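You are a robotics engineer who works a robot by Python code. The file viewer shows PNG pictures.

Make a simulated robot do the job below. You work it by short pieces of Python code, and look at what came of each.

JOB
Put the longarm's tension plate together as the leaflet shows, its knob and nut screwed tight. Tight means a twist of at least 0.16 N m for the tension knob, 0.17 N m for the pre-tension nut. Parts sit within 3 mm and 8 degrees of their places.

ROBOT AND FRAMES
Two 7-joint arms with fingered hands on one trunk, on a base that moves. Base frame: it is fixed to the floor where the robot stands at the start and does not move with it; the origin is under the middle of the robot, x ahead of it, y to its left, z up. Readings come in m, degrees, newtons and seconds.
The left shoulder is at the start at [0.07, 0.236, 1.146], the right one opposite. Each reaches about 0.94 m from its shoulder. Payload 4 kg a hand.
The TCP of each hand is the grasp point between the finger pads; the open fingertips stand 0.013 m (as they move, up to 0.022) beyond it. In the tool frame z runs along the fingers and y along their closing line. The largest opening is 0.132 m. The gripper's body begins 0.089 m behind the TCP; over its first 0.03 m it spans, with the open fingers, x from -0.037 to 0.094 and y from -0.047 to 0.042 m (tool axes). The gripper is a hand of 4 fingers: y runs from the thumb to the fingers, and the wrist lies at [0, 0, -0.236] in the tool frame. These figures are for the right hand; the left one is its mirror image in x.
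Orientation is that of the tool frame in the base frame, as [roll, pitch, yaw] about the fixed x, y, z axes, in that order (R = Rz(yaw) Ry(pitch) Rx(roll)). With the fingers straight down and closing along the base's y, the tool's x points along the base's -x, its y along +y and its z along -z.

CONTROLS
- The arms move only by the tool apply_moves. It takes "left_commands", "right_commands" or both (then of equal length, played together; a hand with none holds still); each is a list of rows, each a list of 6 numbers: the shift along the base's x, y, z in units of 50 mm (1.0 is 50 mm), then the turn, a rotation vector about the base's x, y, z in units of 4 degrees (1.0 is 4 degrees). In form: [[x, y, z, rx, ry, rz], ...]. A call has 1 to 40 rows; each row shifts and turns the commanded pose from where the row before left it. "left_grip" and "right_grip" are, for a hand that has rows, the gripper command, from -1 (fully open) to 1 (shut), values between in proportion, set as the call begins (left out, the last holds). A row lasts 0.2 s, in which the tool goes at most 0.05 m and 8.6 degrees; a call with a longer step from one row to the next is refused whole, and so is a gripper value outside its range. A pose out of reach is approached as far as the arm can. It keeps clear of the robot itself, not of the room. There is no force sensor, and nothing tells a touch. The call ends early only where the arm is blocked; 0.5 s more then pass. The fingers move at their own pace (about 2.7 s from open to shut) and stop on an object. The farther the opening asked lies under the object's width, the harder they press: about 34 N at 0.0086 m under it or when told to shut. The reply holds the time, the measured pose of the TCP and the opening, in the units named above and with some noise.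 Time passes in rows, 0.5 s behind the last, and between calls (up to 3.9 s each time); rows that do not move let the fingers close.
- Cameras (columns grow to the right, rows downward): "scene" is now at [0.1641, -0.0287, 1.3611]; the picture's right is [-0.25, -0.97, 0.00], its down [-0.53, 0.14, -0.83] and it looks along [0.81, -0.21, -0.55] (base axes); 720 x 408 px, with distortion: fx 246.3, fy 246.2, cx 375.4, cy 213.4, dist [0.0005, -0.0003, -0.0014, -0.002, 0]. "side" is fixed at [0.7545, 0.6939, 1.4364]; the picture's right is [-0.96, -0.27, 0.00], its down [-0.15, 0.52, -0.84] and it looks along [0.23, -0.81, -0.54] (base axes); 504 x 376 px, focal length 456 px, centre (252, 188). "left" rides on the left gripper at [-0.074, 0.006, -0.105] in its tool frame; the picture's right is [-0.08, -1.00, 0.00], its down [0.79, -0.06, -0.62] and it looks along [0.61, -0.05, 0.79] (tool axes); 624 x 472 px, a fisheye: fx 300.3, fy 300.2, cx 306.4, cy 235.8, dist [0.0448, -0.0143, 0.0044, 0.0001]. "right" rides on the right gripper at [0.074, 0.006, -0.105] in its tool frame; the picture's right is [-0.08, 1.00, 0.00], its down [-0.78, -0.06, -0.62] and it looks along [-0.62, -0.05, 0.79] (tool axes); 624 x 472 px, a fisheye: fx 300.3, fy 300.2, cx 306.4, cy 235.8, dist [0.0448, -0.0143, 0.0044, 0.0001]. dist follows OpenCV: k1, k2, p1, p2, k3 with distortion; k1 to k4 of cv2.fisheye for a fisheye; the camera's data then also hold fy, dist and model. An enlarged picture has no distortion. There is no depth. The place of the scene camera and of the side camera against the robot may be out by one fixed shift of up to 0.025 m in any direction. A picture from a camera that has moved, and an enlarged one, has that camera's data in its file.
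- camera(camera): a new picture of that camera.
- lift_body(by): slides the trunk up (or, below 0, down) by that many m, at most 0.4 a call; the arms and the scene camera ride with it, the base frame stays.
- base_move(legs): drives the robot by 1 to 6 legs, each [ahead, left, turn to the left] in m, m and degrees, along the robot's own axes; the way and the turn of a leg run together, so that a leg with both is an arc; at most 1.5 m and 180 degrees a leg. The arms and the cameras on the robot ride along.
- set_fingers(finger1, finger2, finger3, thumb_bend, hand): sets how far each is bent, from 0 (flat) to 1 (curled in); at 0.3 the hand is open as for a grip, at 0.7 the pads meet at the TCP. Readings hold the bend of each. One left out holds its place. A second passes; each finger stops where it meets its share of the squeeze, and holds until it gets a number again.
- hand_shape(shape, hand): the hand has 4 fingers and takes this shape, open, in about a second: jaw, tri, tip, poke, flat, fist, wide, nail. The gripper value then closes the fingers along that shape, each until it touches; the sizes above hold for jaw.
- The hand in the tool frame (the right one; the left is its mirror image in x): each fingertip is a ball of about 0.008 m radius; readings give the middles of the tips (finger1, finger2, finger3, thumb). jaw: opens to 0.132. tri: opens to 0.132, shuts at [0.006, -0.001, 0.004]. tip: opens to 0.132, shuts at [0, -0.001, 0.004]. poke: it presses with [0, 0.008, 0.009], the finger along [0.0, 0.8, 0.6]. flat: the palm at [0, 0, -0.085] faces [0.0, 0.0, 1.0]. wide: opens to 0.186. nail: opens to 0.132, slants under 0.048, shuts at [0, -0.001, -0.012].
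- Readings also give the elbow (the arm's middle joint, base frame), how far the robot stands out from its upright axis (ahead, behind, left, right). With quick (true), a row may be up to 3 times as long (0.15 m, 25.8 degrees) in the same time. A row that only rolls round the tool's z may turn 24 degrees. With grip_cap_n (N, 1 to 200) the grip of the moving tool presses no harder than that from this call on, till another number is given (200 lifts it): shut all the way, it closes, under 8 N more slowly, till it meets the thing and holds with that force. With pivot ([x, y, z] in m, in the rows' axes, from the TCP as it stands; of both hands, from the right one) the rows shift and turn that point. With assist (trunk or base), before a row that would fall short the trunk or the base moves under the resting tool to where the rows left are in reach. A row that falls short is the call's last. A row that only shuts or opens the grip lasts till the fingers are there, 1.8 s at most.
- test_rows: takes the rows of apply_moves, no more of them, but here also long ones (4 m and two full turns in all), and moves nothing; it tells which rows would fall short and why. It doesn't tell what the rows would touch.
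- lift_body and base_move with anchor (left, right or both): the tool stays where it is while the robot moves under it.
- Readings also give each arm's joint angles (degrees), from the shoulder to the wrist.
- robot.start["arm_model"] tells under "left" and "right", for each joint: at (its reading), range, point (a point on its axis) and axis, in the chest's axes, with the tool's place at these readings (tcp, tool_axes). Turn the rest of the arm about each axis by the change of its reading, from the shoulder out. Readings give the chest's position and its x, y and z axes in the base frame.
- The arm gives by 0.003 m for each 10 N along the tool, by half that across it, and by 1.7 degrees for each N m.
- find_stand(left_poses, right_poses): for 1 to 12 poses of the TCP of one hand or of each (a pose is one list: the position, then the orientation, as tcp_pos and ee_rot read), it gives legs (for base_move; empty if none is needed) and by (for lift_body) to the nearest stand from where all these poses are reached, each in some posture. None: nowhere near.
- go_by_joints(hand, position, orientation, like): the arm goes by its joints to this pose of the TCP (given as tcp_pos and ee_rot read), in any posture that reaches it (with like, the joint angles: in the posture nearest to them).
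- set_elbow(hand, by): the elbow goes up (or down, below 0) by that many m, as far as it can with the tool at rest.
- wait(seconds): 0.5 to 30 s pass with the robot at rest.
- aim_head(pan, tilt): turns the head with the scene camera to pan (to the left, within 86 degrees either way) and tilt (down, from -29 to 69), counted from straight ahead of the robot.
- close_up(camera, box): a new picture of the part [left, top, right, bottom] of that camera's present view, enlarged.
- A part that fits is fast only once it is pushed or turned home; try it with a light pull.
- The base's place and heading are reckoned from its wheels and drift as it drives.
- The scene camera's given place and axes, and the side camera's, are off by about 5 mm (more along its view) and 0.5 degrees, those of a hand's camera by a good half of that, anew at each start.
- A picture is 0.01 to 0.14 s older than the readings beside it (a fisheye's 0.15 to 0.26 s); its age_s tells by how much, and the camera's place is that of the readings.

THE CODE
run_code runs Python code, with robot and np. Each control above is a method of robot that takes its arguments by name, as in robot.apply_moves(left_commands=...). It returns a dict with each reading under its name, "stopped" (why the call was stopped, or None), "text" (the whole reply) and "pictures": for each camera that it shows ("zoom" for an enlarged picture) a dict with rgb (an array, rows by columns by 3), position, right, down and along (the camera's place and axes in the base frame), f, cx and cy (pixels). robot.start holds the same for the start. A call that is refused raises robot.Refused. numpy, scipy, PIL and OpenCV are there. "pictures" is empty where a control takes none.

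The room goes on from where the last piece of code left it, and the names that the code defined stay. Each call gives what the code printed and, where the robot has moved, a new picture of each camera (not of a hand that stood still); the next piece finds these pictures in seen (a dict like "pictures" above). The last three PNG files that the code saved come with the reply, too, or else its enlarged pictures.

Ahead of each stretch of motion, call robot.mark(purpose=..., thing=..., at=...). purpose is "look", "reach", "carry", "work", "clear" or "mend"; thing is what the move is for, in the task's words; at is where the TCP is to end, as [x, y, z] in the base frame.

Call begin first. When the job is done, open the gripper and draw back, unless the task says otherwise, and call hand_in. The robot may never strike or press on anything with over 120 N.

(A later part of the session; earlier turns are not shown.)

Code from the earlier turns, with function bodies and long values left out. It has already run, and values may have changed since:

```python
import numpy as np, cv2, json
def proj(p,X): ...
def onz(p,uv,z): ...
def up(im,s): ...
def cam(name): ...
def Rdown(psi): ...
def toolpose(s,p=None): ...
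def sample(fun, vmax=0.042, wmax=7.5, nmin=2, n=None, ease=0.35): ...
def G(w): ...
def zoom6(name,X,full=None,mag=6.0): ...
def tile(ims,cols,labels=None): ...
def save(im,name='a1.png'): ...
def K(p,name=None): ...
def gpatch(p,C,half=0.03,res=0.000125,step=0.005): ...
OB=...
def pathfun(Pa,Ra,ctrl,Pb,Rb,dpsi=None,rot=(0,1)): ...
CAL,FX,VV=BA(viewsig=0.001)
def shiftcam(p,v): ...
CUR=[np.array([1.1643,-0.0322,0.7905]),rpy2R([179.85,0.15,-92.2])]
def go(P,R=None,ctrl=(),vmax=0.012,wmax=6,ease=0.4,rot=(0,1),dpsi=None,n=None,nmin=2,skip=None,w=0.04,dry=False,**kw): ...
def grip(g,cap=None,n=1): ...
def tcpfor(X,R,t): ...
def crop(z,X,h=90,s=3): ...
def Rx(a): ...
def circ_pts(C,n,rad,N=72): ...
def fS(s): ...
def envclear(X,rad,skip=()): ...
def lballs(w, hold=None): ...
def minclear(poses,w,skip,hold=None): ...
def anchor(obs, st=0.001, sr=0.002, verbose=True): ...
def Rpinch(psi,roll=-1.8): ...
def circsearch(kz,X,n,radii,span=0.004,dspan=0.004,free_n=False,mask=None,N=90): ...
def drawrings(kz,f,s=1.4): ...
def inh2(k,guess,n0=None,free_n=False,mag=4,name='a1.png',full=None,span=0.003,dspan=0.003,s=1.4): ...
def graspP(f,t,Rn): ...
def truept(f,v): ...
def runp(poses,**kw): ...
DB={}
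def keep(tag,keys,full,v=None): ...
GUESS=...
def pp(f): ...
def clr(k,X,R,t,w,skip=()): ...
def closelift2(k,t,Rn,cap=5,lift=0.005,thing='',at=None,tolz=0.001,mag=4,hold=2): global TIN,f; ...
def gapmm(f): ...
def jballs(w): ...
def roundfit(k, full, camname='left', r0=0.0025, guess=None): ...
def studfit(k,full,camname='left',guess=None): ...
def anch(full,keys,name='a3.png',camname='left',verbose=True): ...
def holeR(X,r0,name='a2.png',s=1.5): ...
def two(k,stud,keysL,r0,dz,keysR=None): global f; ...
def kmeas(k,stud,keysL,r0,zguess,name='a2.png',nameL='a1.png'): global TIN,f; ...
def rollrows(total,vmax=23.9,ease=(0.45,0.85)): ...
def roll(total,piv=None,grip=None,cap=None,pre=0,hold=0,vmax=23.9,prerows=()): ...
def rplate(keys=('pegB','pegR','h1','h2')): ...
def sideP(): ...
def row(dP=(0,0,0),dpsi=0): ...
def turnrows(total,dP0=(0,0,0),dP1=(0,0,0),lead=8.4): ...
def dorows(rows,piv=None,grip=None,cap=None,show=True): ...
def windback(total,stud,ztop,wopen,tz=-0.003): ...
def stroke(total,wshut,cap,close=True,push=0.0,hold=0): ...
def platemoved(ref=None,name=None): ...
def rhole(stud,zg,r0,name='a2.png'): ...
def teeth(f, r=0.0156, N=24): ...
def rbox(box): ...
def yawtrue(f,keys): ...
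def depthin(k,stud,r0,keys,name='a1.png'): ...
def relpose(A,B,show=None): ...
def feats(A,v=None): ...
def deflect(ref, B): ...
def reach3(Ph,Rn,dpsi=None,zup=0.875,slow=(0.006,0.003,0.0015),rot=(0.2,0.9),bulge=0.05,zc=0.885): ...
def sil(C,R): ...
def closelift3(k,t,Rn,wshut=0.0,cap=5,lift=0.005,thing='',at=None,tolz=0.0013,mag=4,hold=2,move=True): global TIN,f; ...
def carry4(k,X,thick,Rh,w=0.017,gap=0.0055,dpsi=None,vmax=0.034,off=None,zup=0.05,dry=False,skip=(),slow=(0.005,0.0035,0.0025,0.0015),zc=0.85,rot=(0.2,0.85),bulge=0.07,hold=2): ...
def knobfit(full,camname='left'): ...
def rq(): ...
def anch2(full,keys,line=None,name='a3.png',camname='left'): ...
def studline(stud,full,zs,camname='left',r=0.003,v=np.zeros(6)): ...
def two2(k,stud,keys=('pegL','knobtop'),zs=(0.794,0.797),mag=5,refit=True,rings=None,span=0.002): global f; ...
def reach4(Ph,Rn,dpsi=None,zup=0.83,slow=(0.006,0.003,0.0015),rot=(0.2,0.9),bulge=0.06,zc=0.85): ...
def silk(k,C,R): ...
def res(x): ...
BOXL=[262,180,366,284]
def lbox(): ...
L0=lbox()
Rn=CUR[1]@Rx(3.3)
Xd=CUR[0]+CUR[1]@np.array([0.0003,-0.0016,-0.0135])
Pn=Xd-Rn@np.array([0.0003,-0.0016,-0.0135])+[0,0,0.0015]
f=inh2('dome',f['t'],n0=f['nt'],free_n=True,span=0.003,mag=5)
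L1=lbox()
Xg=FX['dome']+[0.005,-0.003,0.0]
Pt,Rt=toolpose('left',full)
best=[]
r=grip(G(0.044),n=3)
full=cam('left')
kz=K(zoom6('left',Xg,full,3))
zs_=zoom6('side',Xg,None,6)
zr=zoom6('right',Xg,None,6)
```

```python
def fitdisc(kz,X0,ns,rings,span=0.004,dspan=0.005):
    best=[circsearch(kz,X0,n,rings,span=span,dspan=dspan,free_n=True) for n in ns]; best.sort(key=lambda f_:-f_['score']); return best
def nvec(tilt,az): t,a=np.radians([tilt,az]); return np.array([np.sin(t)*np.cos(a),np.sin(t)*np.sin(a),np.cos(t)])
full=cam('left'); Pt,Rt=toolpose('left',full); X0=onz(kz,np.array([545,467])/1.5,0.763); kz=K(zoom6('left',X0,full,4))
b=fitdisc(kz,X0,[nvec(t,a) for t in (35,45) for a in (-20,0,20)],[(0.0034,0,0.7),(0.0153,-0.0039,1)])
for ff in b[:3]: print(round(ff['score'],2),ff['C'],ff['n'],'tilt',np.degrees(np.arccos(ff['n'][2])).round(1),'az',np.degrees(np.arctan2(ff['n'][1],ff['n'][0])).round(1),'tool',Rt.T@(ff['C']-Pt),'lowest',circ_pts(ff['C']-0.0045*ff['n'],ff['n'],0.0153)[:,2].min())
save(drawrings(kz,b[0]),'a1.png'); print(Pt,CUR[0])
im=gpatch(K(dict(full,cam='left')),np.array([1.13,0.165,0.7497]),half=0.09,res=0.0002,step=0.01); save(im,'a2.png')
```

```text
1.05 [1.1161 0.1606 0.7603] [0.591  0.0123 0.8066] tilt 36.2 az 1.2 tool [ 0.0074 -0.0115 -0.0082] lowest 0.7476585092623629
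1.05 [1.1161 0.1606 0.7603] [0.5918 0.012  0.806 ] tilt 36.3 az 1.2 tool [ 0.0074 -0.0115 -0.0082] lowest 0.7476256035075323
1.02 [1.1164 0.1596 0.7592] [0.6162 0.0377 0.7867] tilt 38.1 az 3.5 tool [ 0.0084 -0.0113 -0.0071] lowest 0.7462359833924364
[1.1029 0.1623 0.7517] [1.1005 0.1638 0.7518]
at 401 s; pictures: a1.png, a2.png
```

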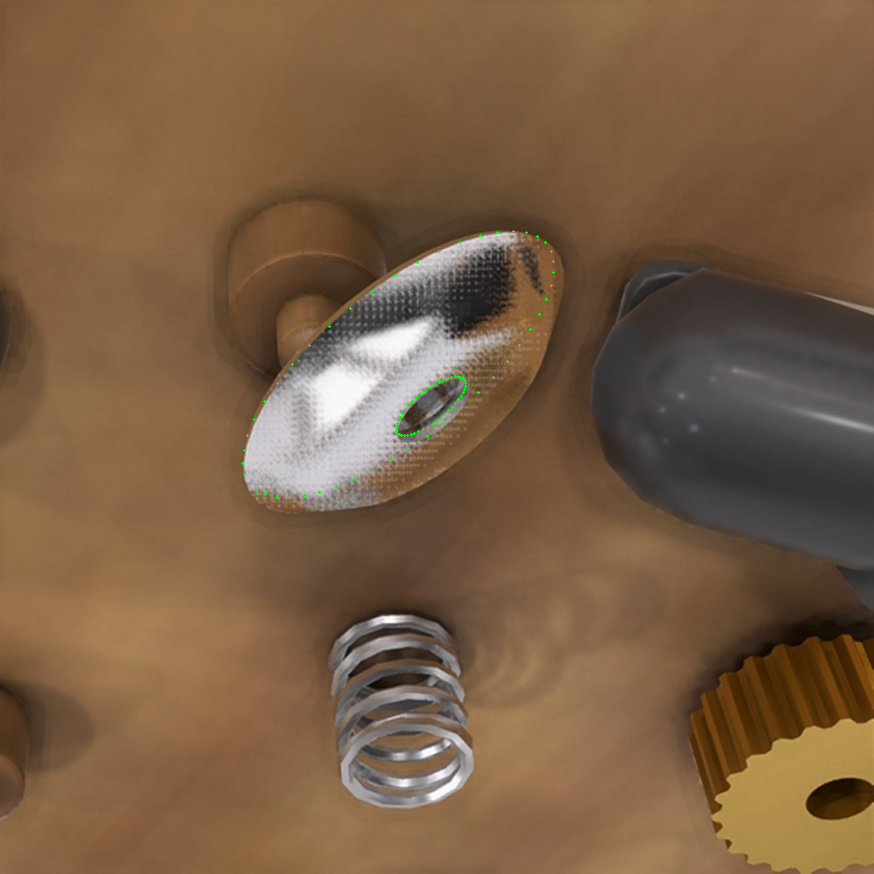

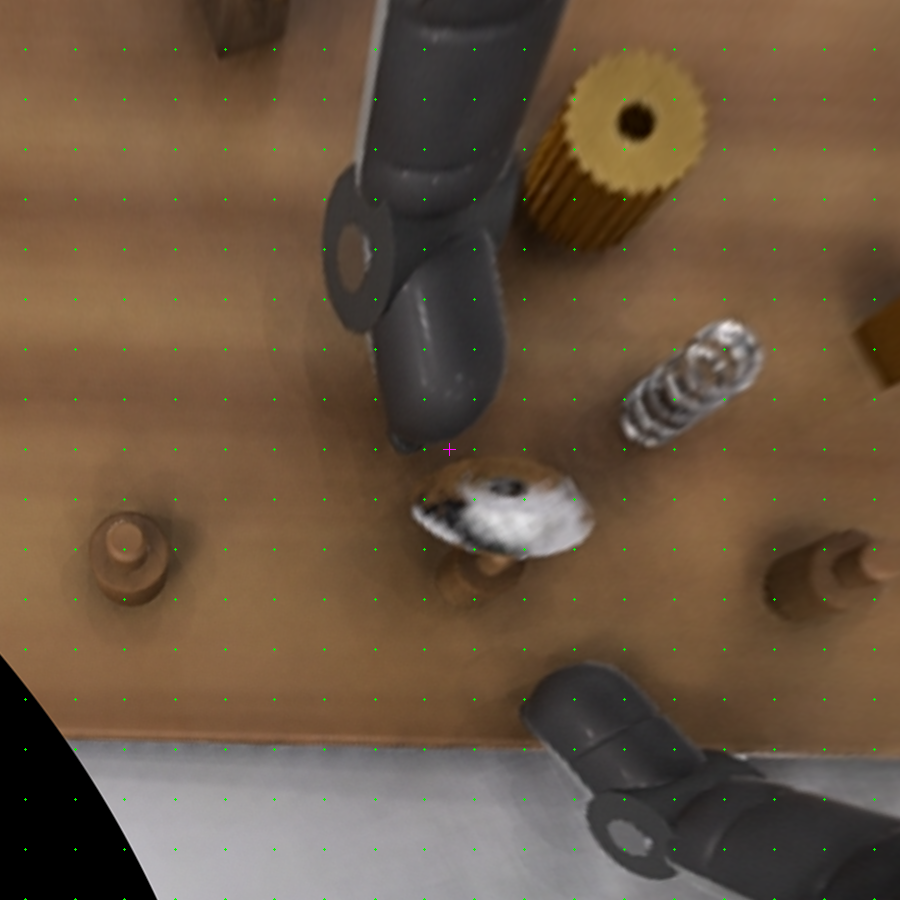

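```python
Rn=Rpinch(280,0); tf=np.array([0,0.029,-0.0112]); OFFD=np.array([0.0005,-0.0008,-0.0003])
dirp=np.array([np.cos(np.radians(9)),np.sin(np.radians(9)),0]); E=np.array([1.0987,0.163,0.7724])
B0=E-0.0105*dirp; B1=E+0.0185*dirp
Pa=tcpfor(B0,Rn,tf)-OFFD; Pb=tcpfor(B1,Rn,tf)-OFFD
ps=sample(pathfun(CUR[0],CUR[1],[CUR[0]+[0,0,0.012],Pa-0.006*dirp+[0,0,0.001]],Pa,Rn),vmax=0.008,wmax=5,ease=0.4)
print(minclear(ps+[(Pb,Rn)],0.041,('dome','pin_dome','board')),Pa,Pb)
robot.mark(purpose='mend',thing='domed disc',at=[float(x) for x in Pb])
r=runp(ps,hold=1)
full=cam('left'); kz=K(zoom6('left',X0,full,3.5)); save(up(kz['rgb'],1.5),'a1.png')
zs_=zoom6('side',Xg,None,6); zr=zoom6('right',Xg,None,6); save(crop(zs_,Xg,120,3.5),'a2.png'); save(crop(zr,Xg,70,6),'a3.png')
```

```text
(-0.001, 'desk') [1.1164 0.1672 0.7615] [1.145  0.1717 0.7615]
rows 6 t 402.2 stopped None P [1.1162 0.167  0.7613] err mm [-0.15 -0.16 -0.19] rpy [-179.95    0.23  -79.87] w 0.041 tips [0.0002, 0.0292, -0.0114] [-0.0001, -0.0317, -0.0121] q [102.4, 68.0, -127.0, 63.6, -68.8, 14.9, -68.6]
at 402 s; pictures: scene, left, side, a1.png, a2.png, a3.png
```

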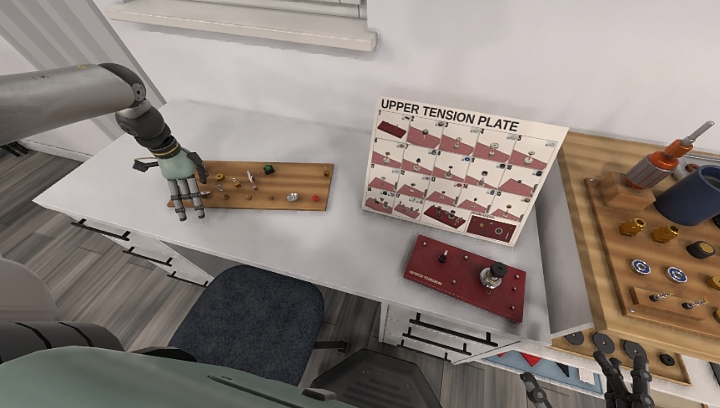

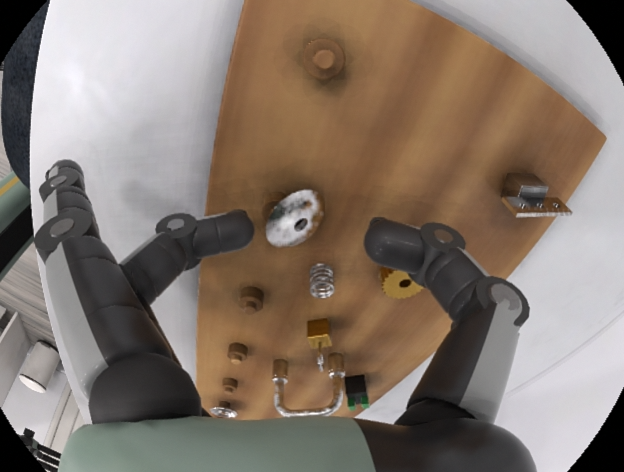

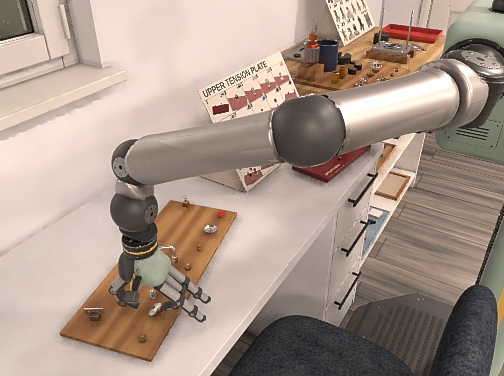

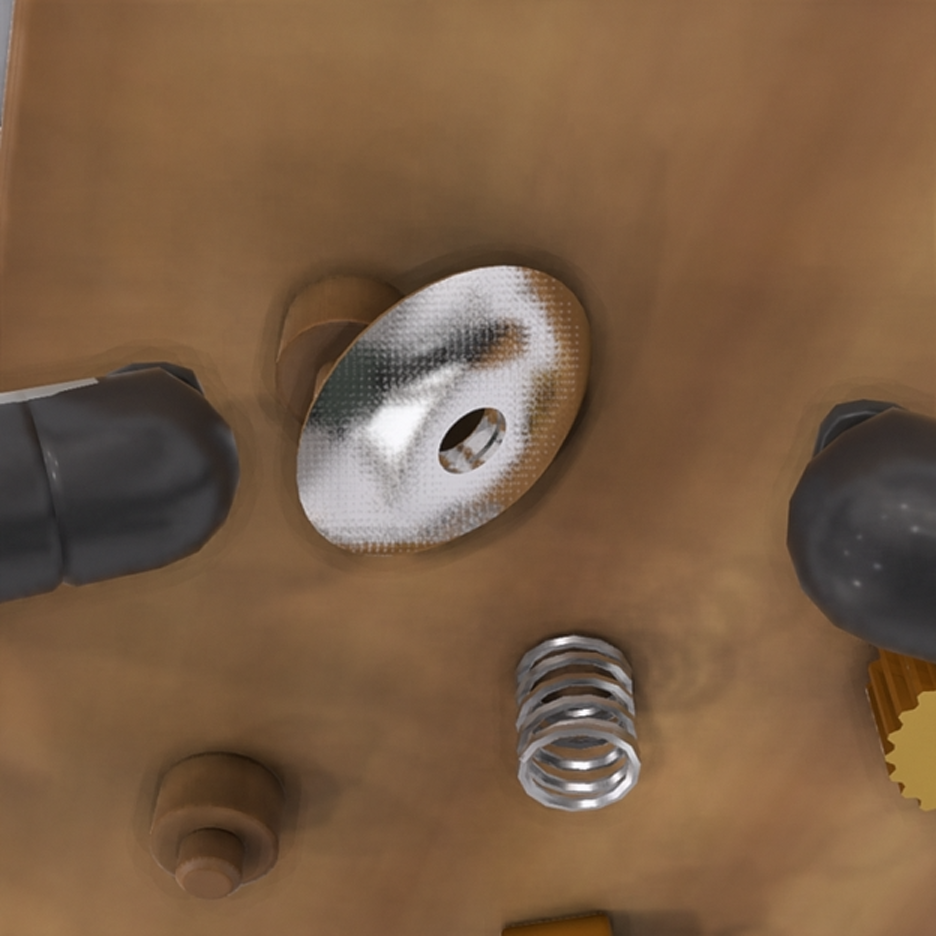

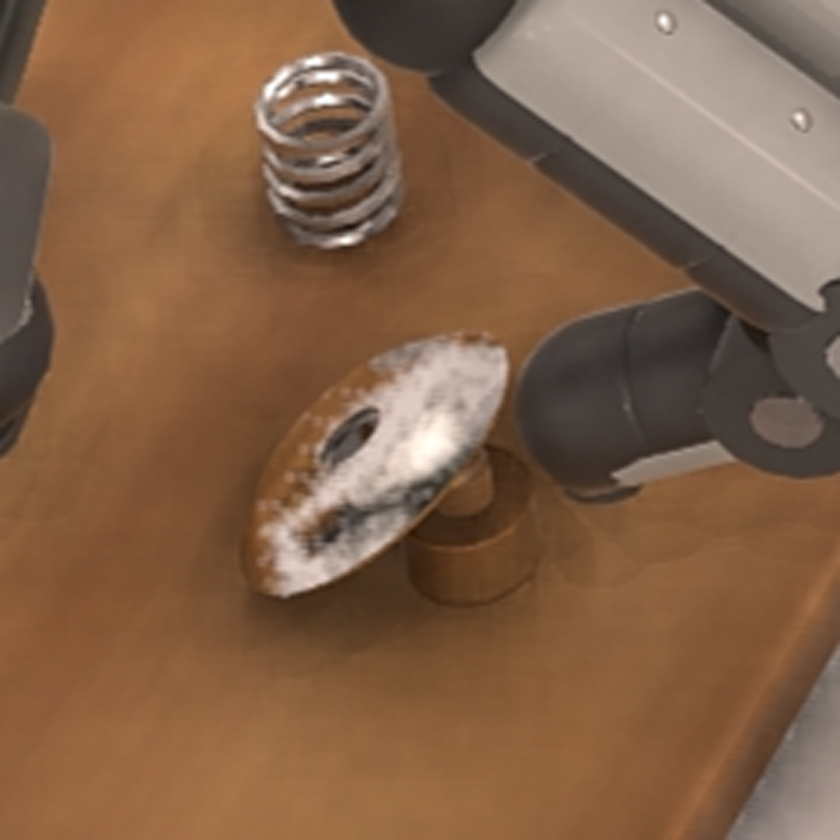

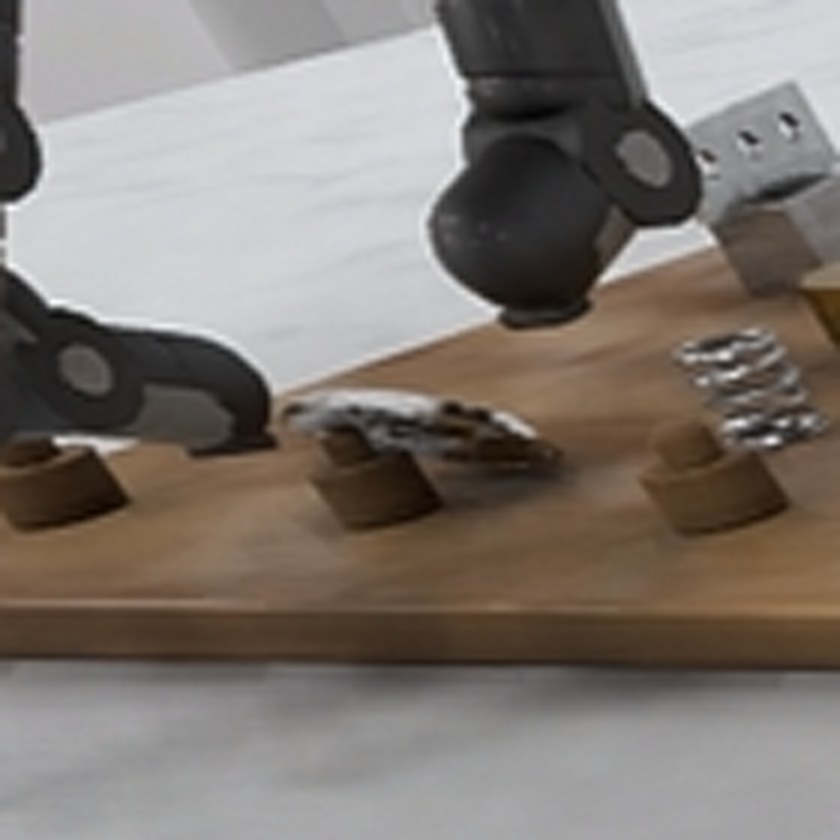

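```python
r=go(Pb+[0,0,0.0003],vmax=0.005,hold=1)
Xg=np.array([1.125,0.167,0.757])
full=cam('left'); kz=K(zoom6('left',Xg,full,3.5)); save(up(kz['rgb'],1.5),'a1.png')
zs_=zoom6('side',Xg,None,6); zr=zoom6('right',Xg,None,6); save(crop(zs_,Xg,120,3.5),'a2.png'); save(crop(zr,Xg,70,6),'a3.png')
```

```text
rows 9 t 404.2 stopped None P [1.146  0.1707 0.7613] err mm [ 0.95 -1.04 -0.49] rpy [-179.77    0.25  -79.69] w 0.041 tips [0.0002, 0.0292, -0.0114] [-0.0001, -0.0317, -0.0121] q [98.8, 61.4, -127.6, 52.6, -67.8, 20.7, -71.3]
at 404 s; pictures: scene, left, side, a1.png, a2.png, a3.png
```

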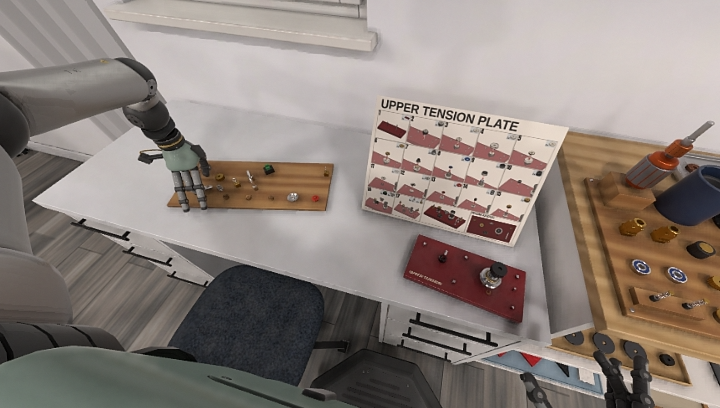

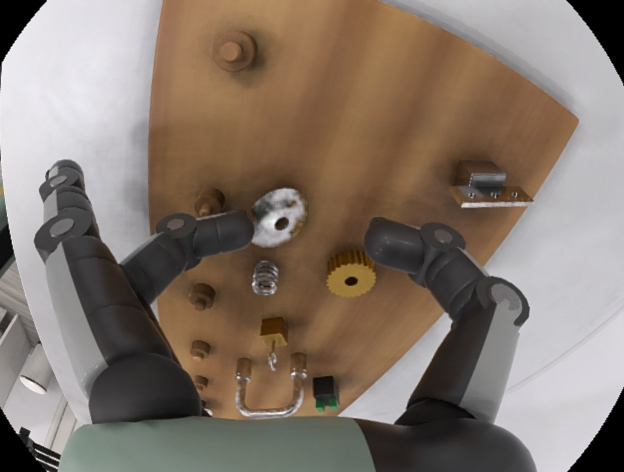

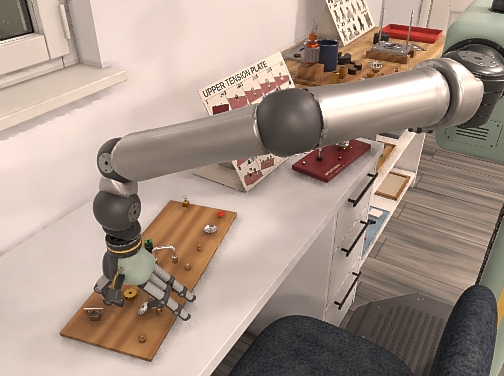

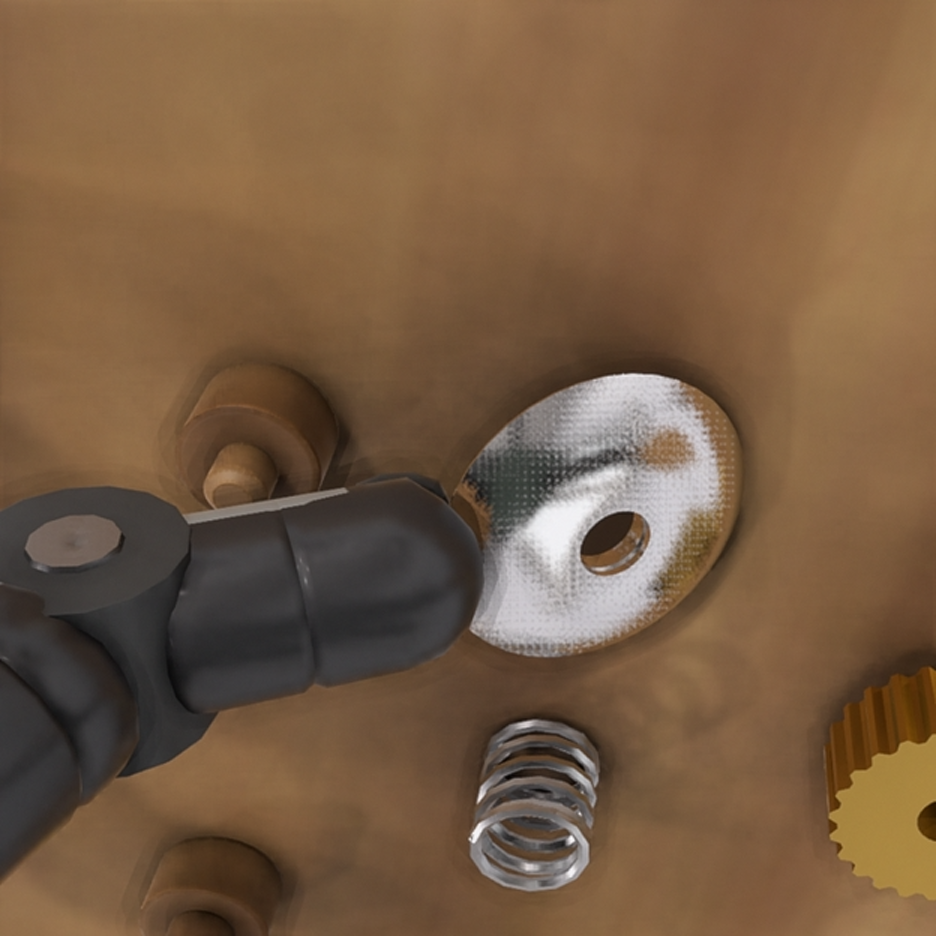

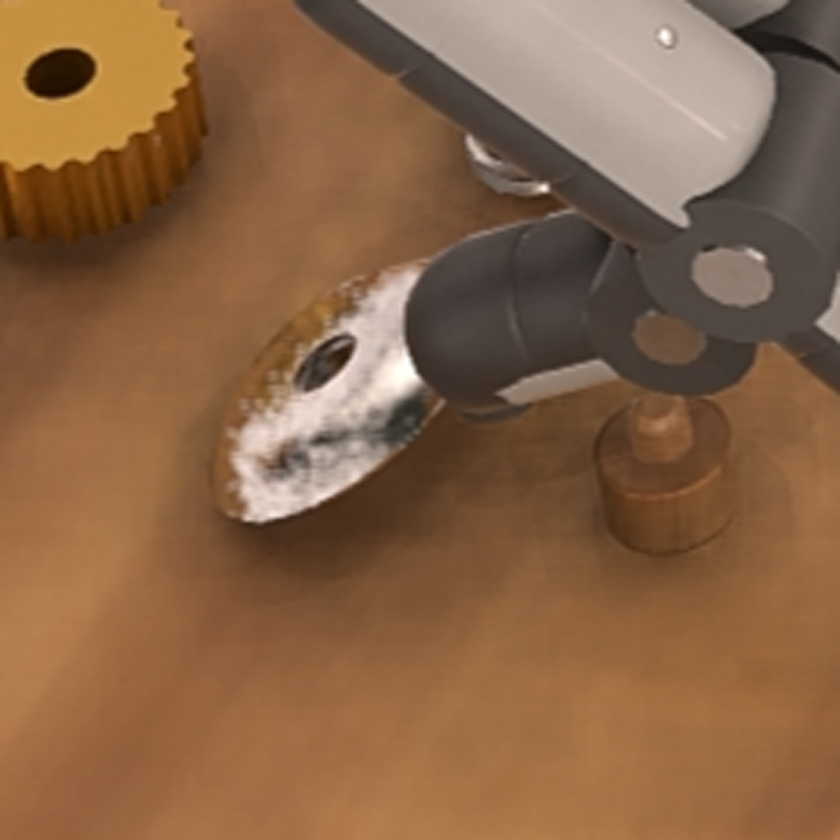

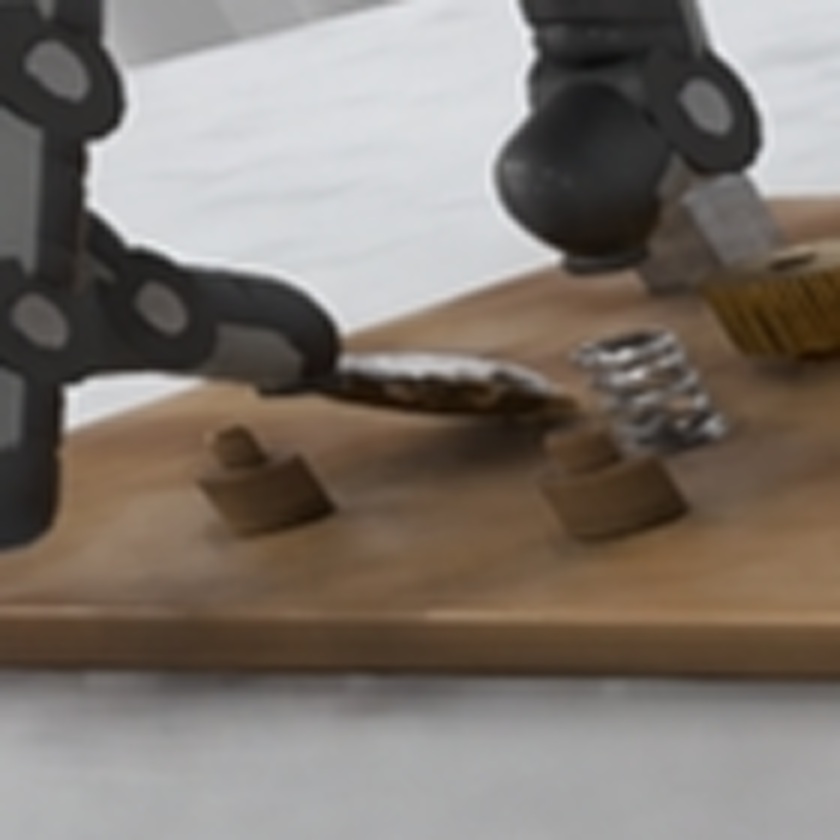

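```python
full=cam('left'); Pt,Rt=toolpose('left',full); X0=onz(kz,np.array([615,543])/1.5,0.762); kz=K(zoom6('left',X0,full,5))
b=fitdisc(kz,X0,[nvec(t,a) for t in (25,33) for a in (-15,0,15)],[(0.0034,0,0.7),(0.0153,-0.0039,1)])
for ff in b[:4]:
    n=ff['n']; dsl=np.array([0,0,1.])-n*n[2]; dsl/=np.linalg.norm(dsl); top=ff['C']-0.0042*n+0.0153*dsl; low=ff['C']-0.0048*n-0.0153*dsl
    print(round(ff['score'],2),ff['C'],'tilt',np.degrees(np.arccos(n[2])).round(1),'az',np.degrees(np.arctan2(n[1],n[0])).round(1),'tool',Rt.T@(ff['C']-Pt),np.degrees(Rt.T@n)[:2].round(1),'top edge',Rt.T@(top-Pt),'low',low,Rt.T@(low-Pt))
save(drawrings(kz,b[0]),'a1.png'); print(Pt,CUR[0])
ks=K(zoom6('side',Xg,None,6)); save(up(ks['rgb'],2),'a2.png')
```

```text
1.15 [1.1358 0.1644 0.7614] tilt 28.8 az 11.2 tool [ 0.0044  0.0111 -0.0002] [ -0.6 -27.8] top edge [ 0.0046  0.0265 -0.0039] low [1.1467 0.1666 0.7499] [0.0042 0.     0.0114]
1.15 [1.1358 0.1644 0.7614] tilt 28.7 az 11.2 tool [ 0.0044  0.0111 -0.0001] [ -0.7 -27.7] top edge [ 0.0046  0.0265 -0.0039] low [1.1467 0.1665 0.7498] [0.0043 0.     0.0115]
1.15 [1.1358 0.1644 0.7615] tilt 28.7 az 11.1 tool [ 0.0043  0.0111 -0.0002] [ -0.6 -27.7] top edge [ 0.0045  0.0265 -0.004 ] low [1.1467 0.1666 0.7499] [0.0042 0.     0.0114]
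1.15 [1.1358 0.1645 0.7615] tilt 28.7 az 11.0 tool [ 0.0043  0.0111 -0.0003] [ -0.5 -27.7] top edge [ 0.0045  0.0265 -0.004 ] low [1.1467 0.1666 0.75  ] [0.0042 0.     0.0113]
[1.146  0.1707 0.7613] [1.145  0.1717 0.7618]
at 404 s; pictures: a1.png, a2.png
```

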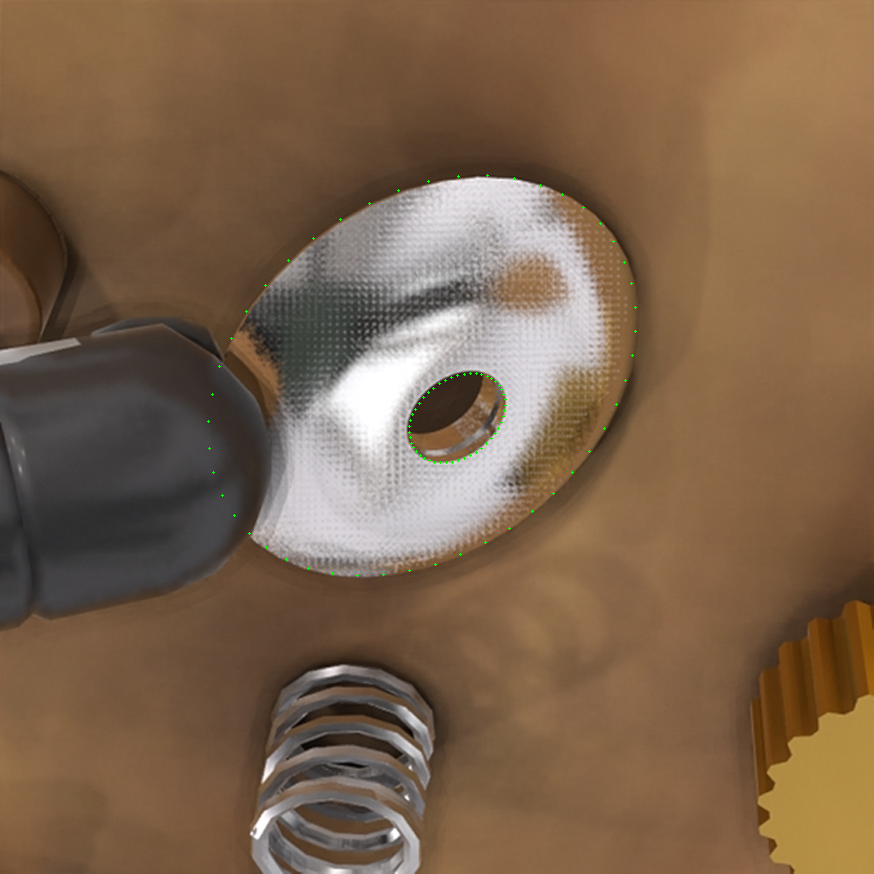

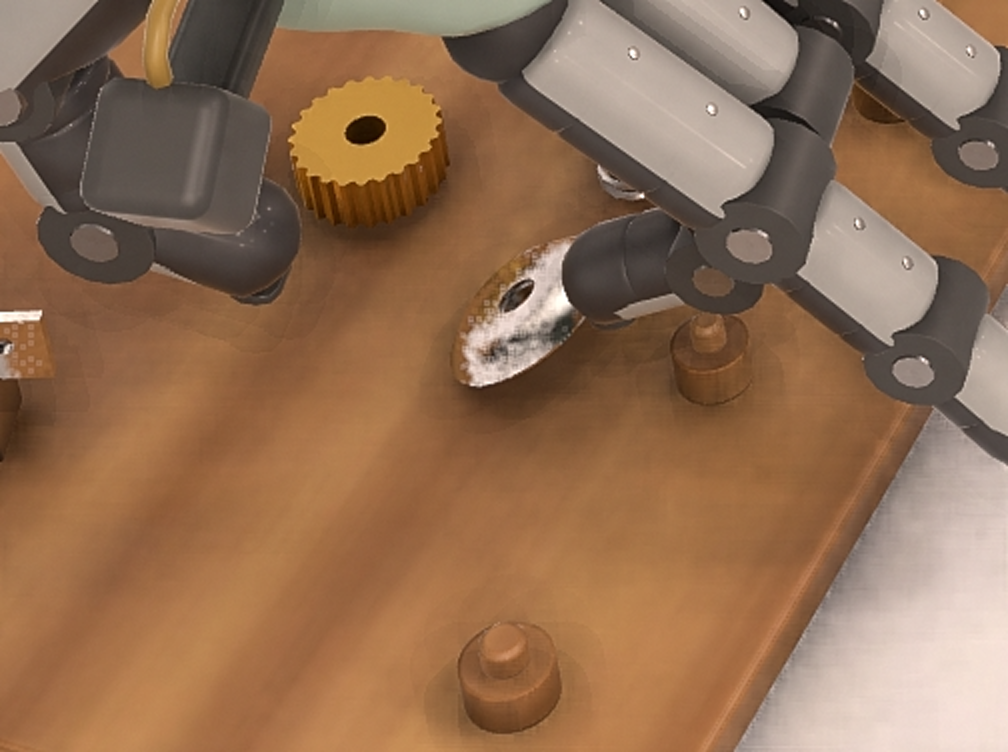

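```python
r=go(CUR[0]-0.010*dirp,vmax=0.005,hold=2)
full=cam('left'); Pt,Rt=toolpose('left',full)
FX['dome2']=np.array([1.131,0.164,0.7547])
f=inh2('dome',Rt.T@(FX['dome2']-Pt),free_n=True,span=0.007,dspan=0.002,mag=4)
save(up(zoom6('side',Xg,None,6)['rgb'],2),'a2.png')
```

```text
rows 6 t 405.5 stopped None P [1.1386 0.1675 0.7604] err mm [ 3.42 -2.67 -1.37] rpy [-179.88    0.22  -79.71] w 0.041 tips [0.0002, 0.0292, -0.0114] [-0.0001, -0.0317, -0.0121] q [99.8, 63.6, -126.9, 56.4, -68.1, 18.5, -70.2]
dome in tool [0.0031 0.005  0.0068] tilt deg (x,y) [ 2.6 -0.6] world n [ 0.9 -2.7] C [1.1343 0.1636 0.7536] score 1.19
at 406 s; pictures: scene, left, side, a1.png, a2.png
```

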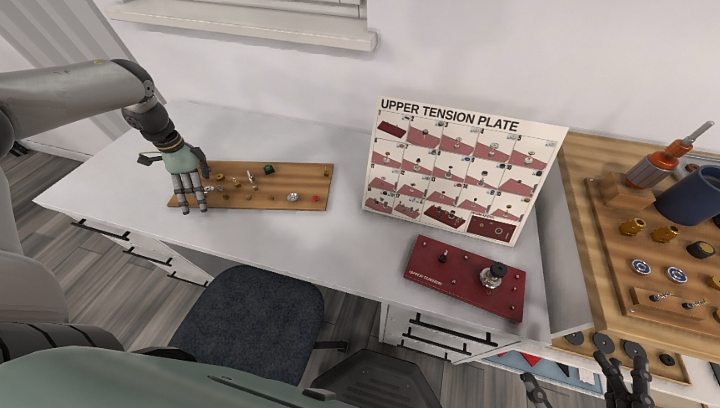

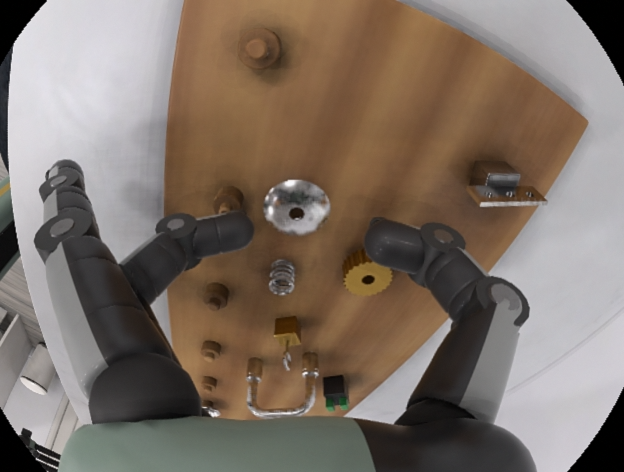

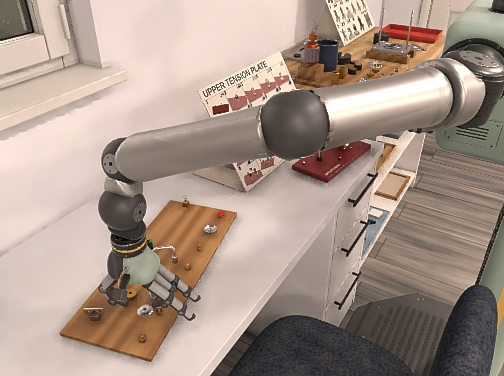

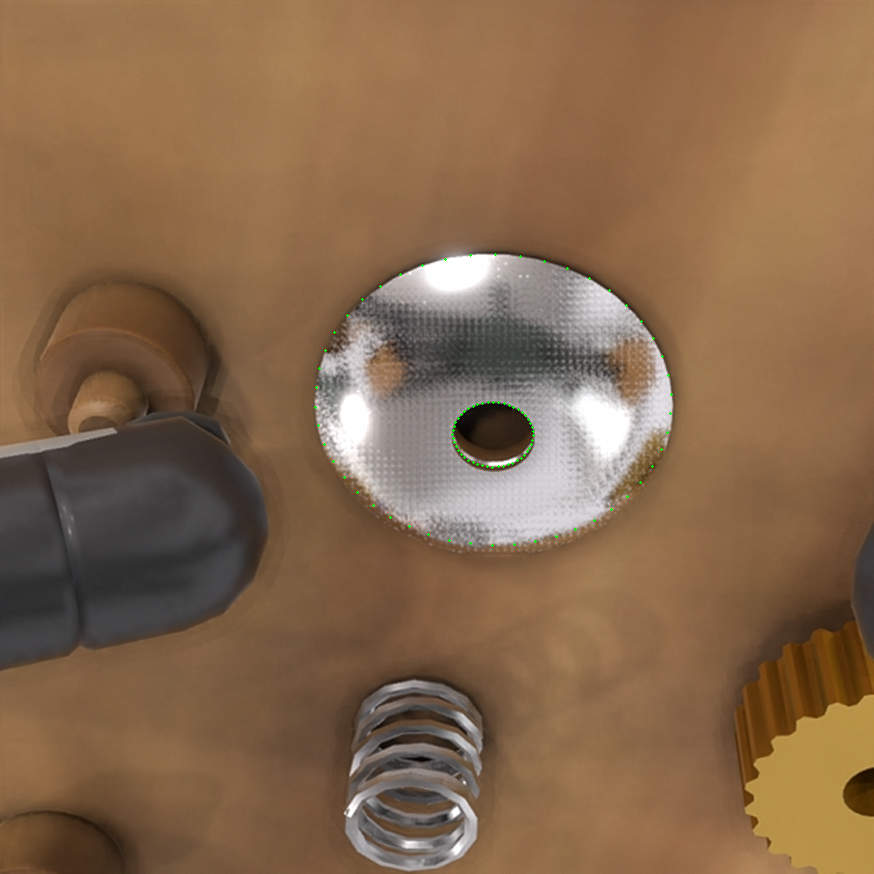

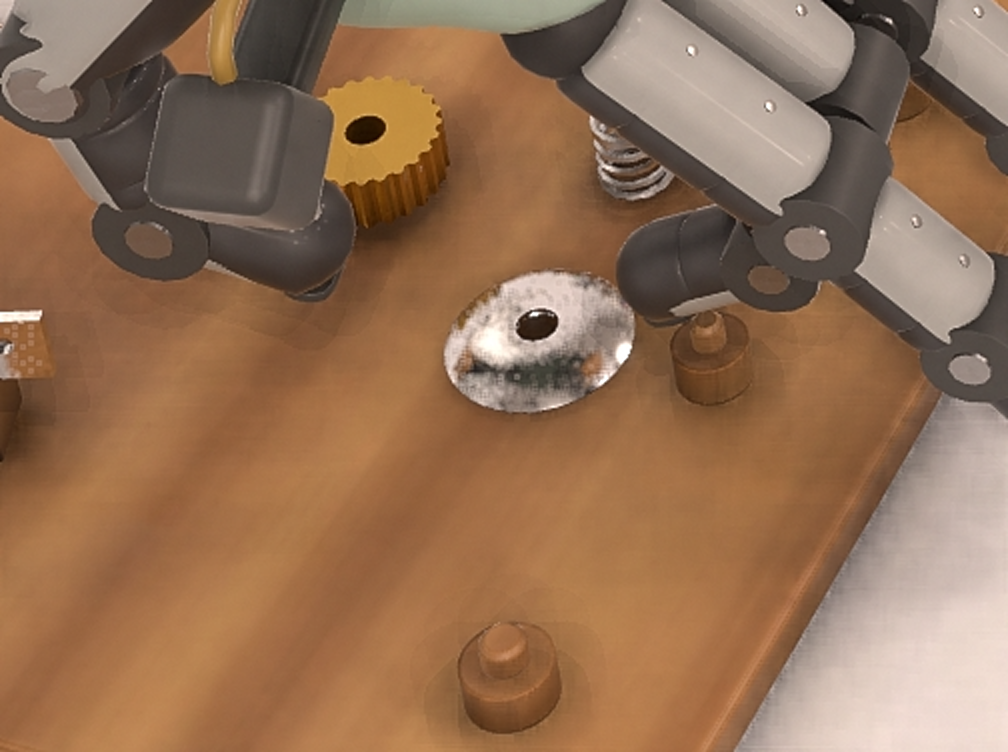

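```python
full=f['full']
def pinfit(k,full,X,r=0.0029):
    z=zoom6('left',X,full,6); kz=K(z); ff=circsearch(kz,X,[0,0,1],[(r,0,1),(r+0.0009,-0.0009,0.7),(0.0072,-0.005,0.7)],span=0.004,dspan=0.0002); return kz,proj(kz,ff['C']),cv2.resize(drawrings(kz,ff,1),(500,500))
PINS={'gold':np.array([1.1008,0.0975,0.7627]),'felt1':np.array([1.1038,0.2297,0.7627]),'blue':np.array([1.0993,0.0314,0.7627]),'felt2':np.array([1.0979,-0.0347,0.7627])}
def boardfix(full,keys,name='a3.png'):
    o=[pinfit(k,full,PINS[k]) for k in keys]; v=anchor([(a,b,PINS[k],0.00015) for (a,b,_),k in zip(o,keys)],st=0.003,sr=0.0015)
    if name: save(tile([c for _,_,c in o],len(o)),name)
    return v
v=boardfix(full,('gold','felt1')); kk=shiftcam(f['kz'],v); Xd=onz(kk,proj(f['kz'],f['C']),0.7546); print(Xd,truept(f,v)); FX['dome2']=Xd
keep('domeflat',GUESS,full,v)
OB['pin_dome']=[(1.1023,0.1635,0.0027,0.7628),(1.1023,0.1635,0.006,0.758)]; OB.pop('dome',None)
ks=DB[('domeflat','spring')]; save(tile([ks['rgb'],DB[('domeflat','nut')]['rgb']],2),'a2.png')
for psi in range(295,340,3):
    R=Rdown(psi); P=tcpfor(Xd,R,[0,-0.0015,-0.008]); B=lballs(0.038,hold=False); c=envclear(P+B[:,:3]@R.T,B[:,3],('board','desk'))
    tips=[P+R@np.array([x,0.1,-0.008]) for x in(-0.023,0.023)]; print(psi,c,[round(t[0],3) for t in tips])
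print(onz(K(dict(full,cam='left')),(165,240),0.7497),onz(K(dict(full,cam='left')),(170,320),0.7497))
```

```text
anchor [-1.83  0.3  -0.96] [0.01 0.   0.1 ] res [0.8 0.9]
[1.1323 0.1652 0.7546] [1.1326 0.1639 0.7527]
295 (-0.0044, 'pin_dome') [np.float64(1.031), np.float64(1.05)]
298 (-0.0029, 'pin_dome') [np.float64(1.032), np.float64(1.053)]
301 (-0.0015, 'pin_dome') [np.float64(1.033), np.float64(1.057)]
304 (-0.0, 'pin_dome') [np.float64(1.035), np.float64(1.061)]
307 (0.0014, 'pin_dome') [np.float64(1.037), np.float64(1.065)]
310 (0.0028, 'pin_dome') [np.float64(1.04), np.float64(1.069)]
313 (0.0042, 'pin_dome') [np.float64(1.042), np.float64(1.074)]
316 (0.0056, 'pin_dome') [np.float64(1.045), np.float64(1.078)]
319 (0.007, 'pin_dome') [np.float64(1.048), np.float64(1.083)]
322 (0.0084, 'pin_dome') [np.float64(1.052), np.float64(1.088)]
325 (0.0083, 'spring') [np.float64(1.055), np.float64(1.093)]
328 (0.0067, 'spring') [np.float64(1.059), np.float64(1.098)]
331 (0.005, 'spring') [np.float64(1.063), np.float64(1.103)]
334 (0.0034, 'spring') [np.float64(1.067), np.float64(1.108)]
337 (0.0016, 'spring') [np.float64(1.071), np.float64(1.114)]
[1.0707 0.1279 0.7497] [1.0691 0.053  0.7497]
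at 406 s; pictures: a3.png, a2.png
```

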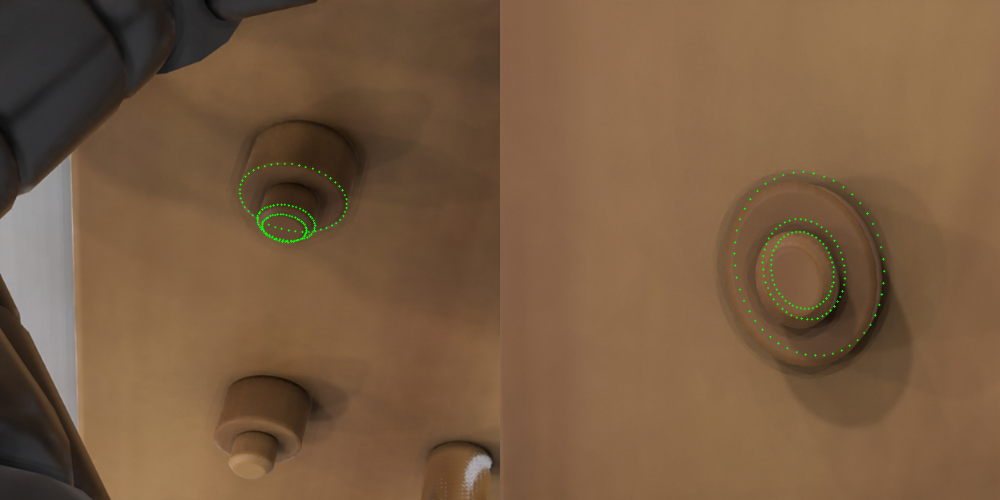

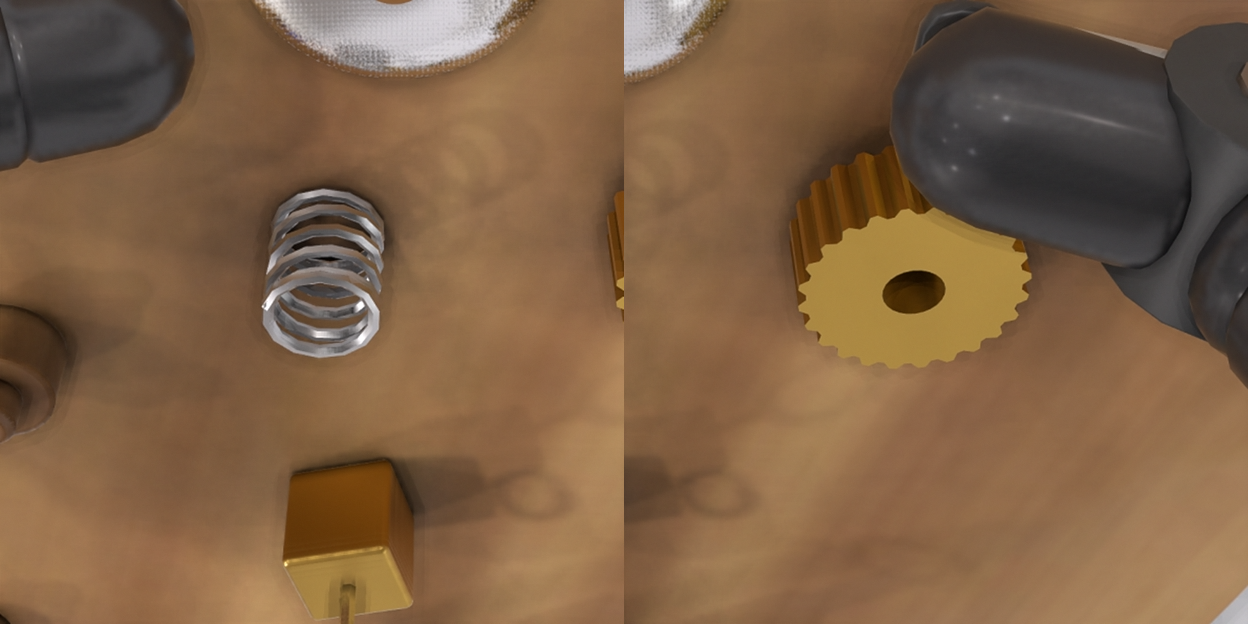

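```python
TD=np.array([0,-0.0015,-0.0078]); Rw=Rpinch(318,-0.5); Pg=tcpfor(FX['dome2'],Rw,TD)-OFFD; Ph=Pg+[0,0,0.004]
ps=sample(pathfun(CUR[0],CUR[1],[CUR[0]+[0,0,0.006],np.r_[Ph[:2],0.772],np.r_[Ph[:2],0.762]],Ph,Rw,rot=(0.05,0.65)),vmax=0.008,wmax=7,ease=0.4)
B=lballs(0.04,hold=False); print(len(ps),[envclear(P+B[:,:3]@R.T,B[:,3],('board','desk')) for P,R in ps])
robot.mark(purpose='mend',thing='domed disc',at=[float(x) for x in Pg])
r=runp(ps,hold=2)
f=inh2('dome',TD+[0,0,0.004],span=0.003,mag=4); print('to grasp',((graspP(f,TD,Rw)-Pg)*1e3).round(1)); save(up(f['full']['rgb'],2),'a2.png')
```

```text
10 [(0.0002, 'pin_dome'), (0.0026, 'pin_dome'), (0.0043, 'pin_dome'), (0.006, 'pin_dome'), (0.0078, 'pin_dome'), (0.0099, 'pin_dome'), (0.0118, 'pin_dome'), (0.0104, 'pin_dome'), (0.0072, 'pin_dome'), (0.0062, 'pin_dome')]
rows 11 t 407.8 stopped None P [1.1327 0.1642 0.7515] err mm [ 1.92 -0.63  0.37] rpy [179.79   0.23 -41.85] w 0.041 tips [0.0002, 0.0292, -0.0114] [-0.0001, -0.0317, -0.0121] q [94.2, 64.7, -118.2, 56.0, -70.6, 14.8, -34.1]
dome in tool [ 0.0016 -0.0012 -0.0025] tilt deg (x,y) [-0.2  0.2] world n [0. 0.] C [1.1346 0.164  0.754 ] score 1.16
to grasp [ 0.9 -1.3 -1.2]
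at 408 s; pictures: scene, left, side, a1.png, a2.png
```

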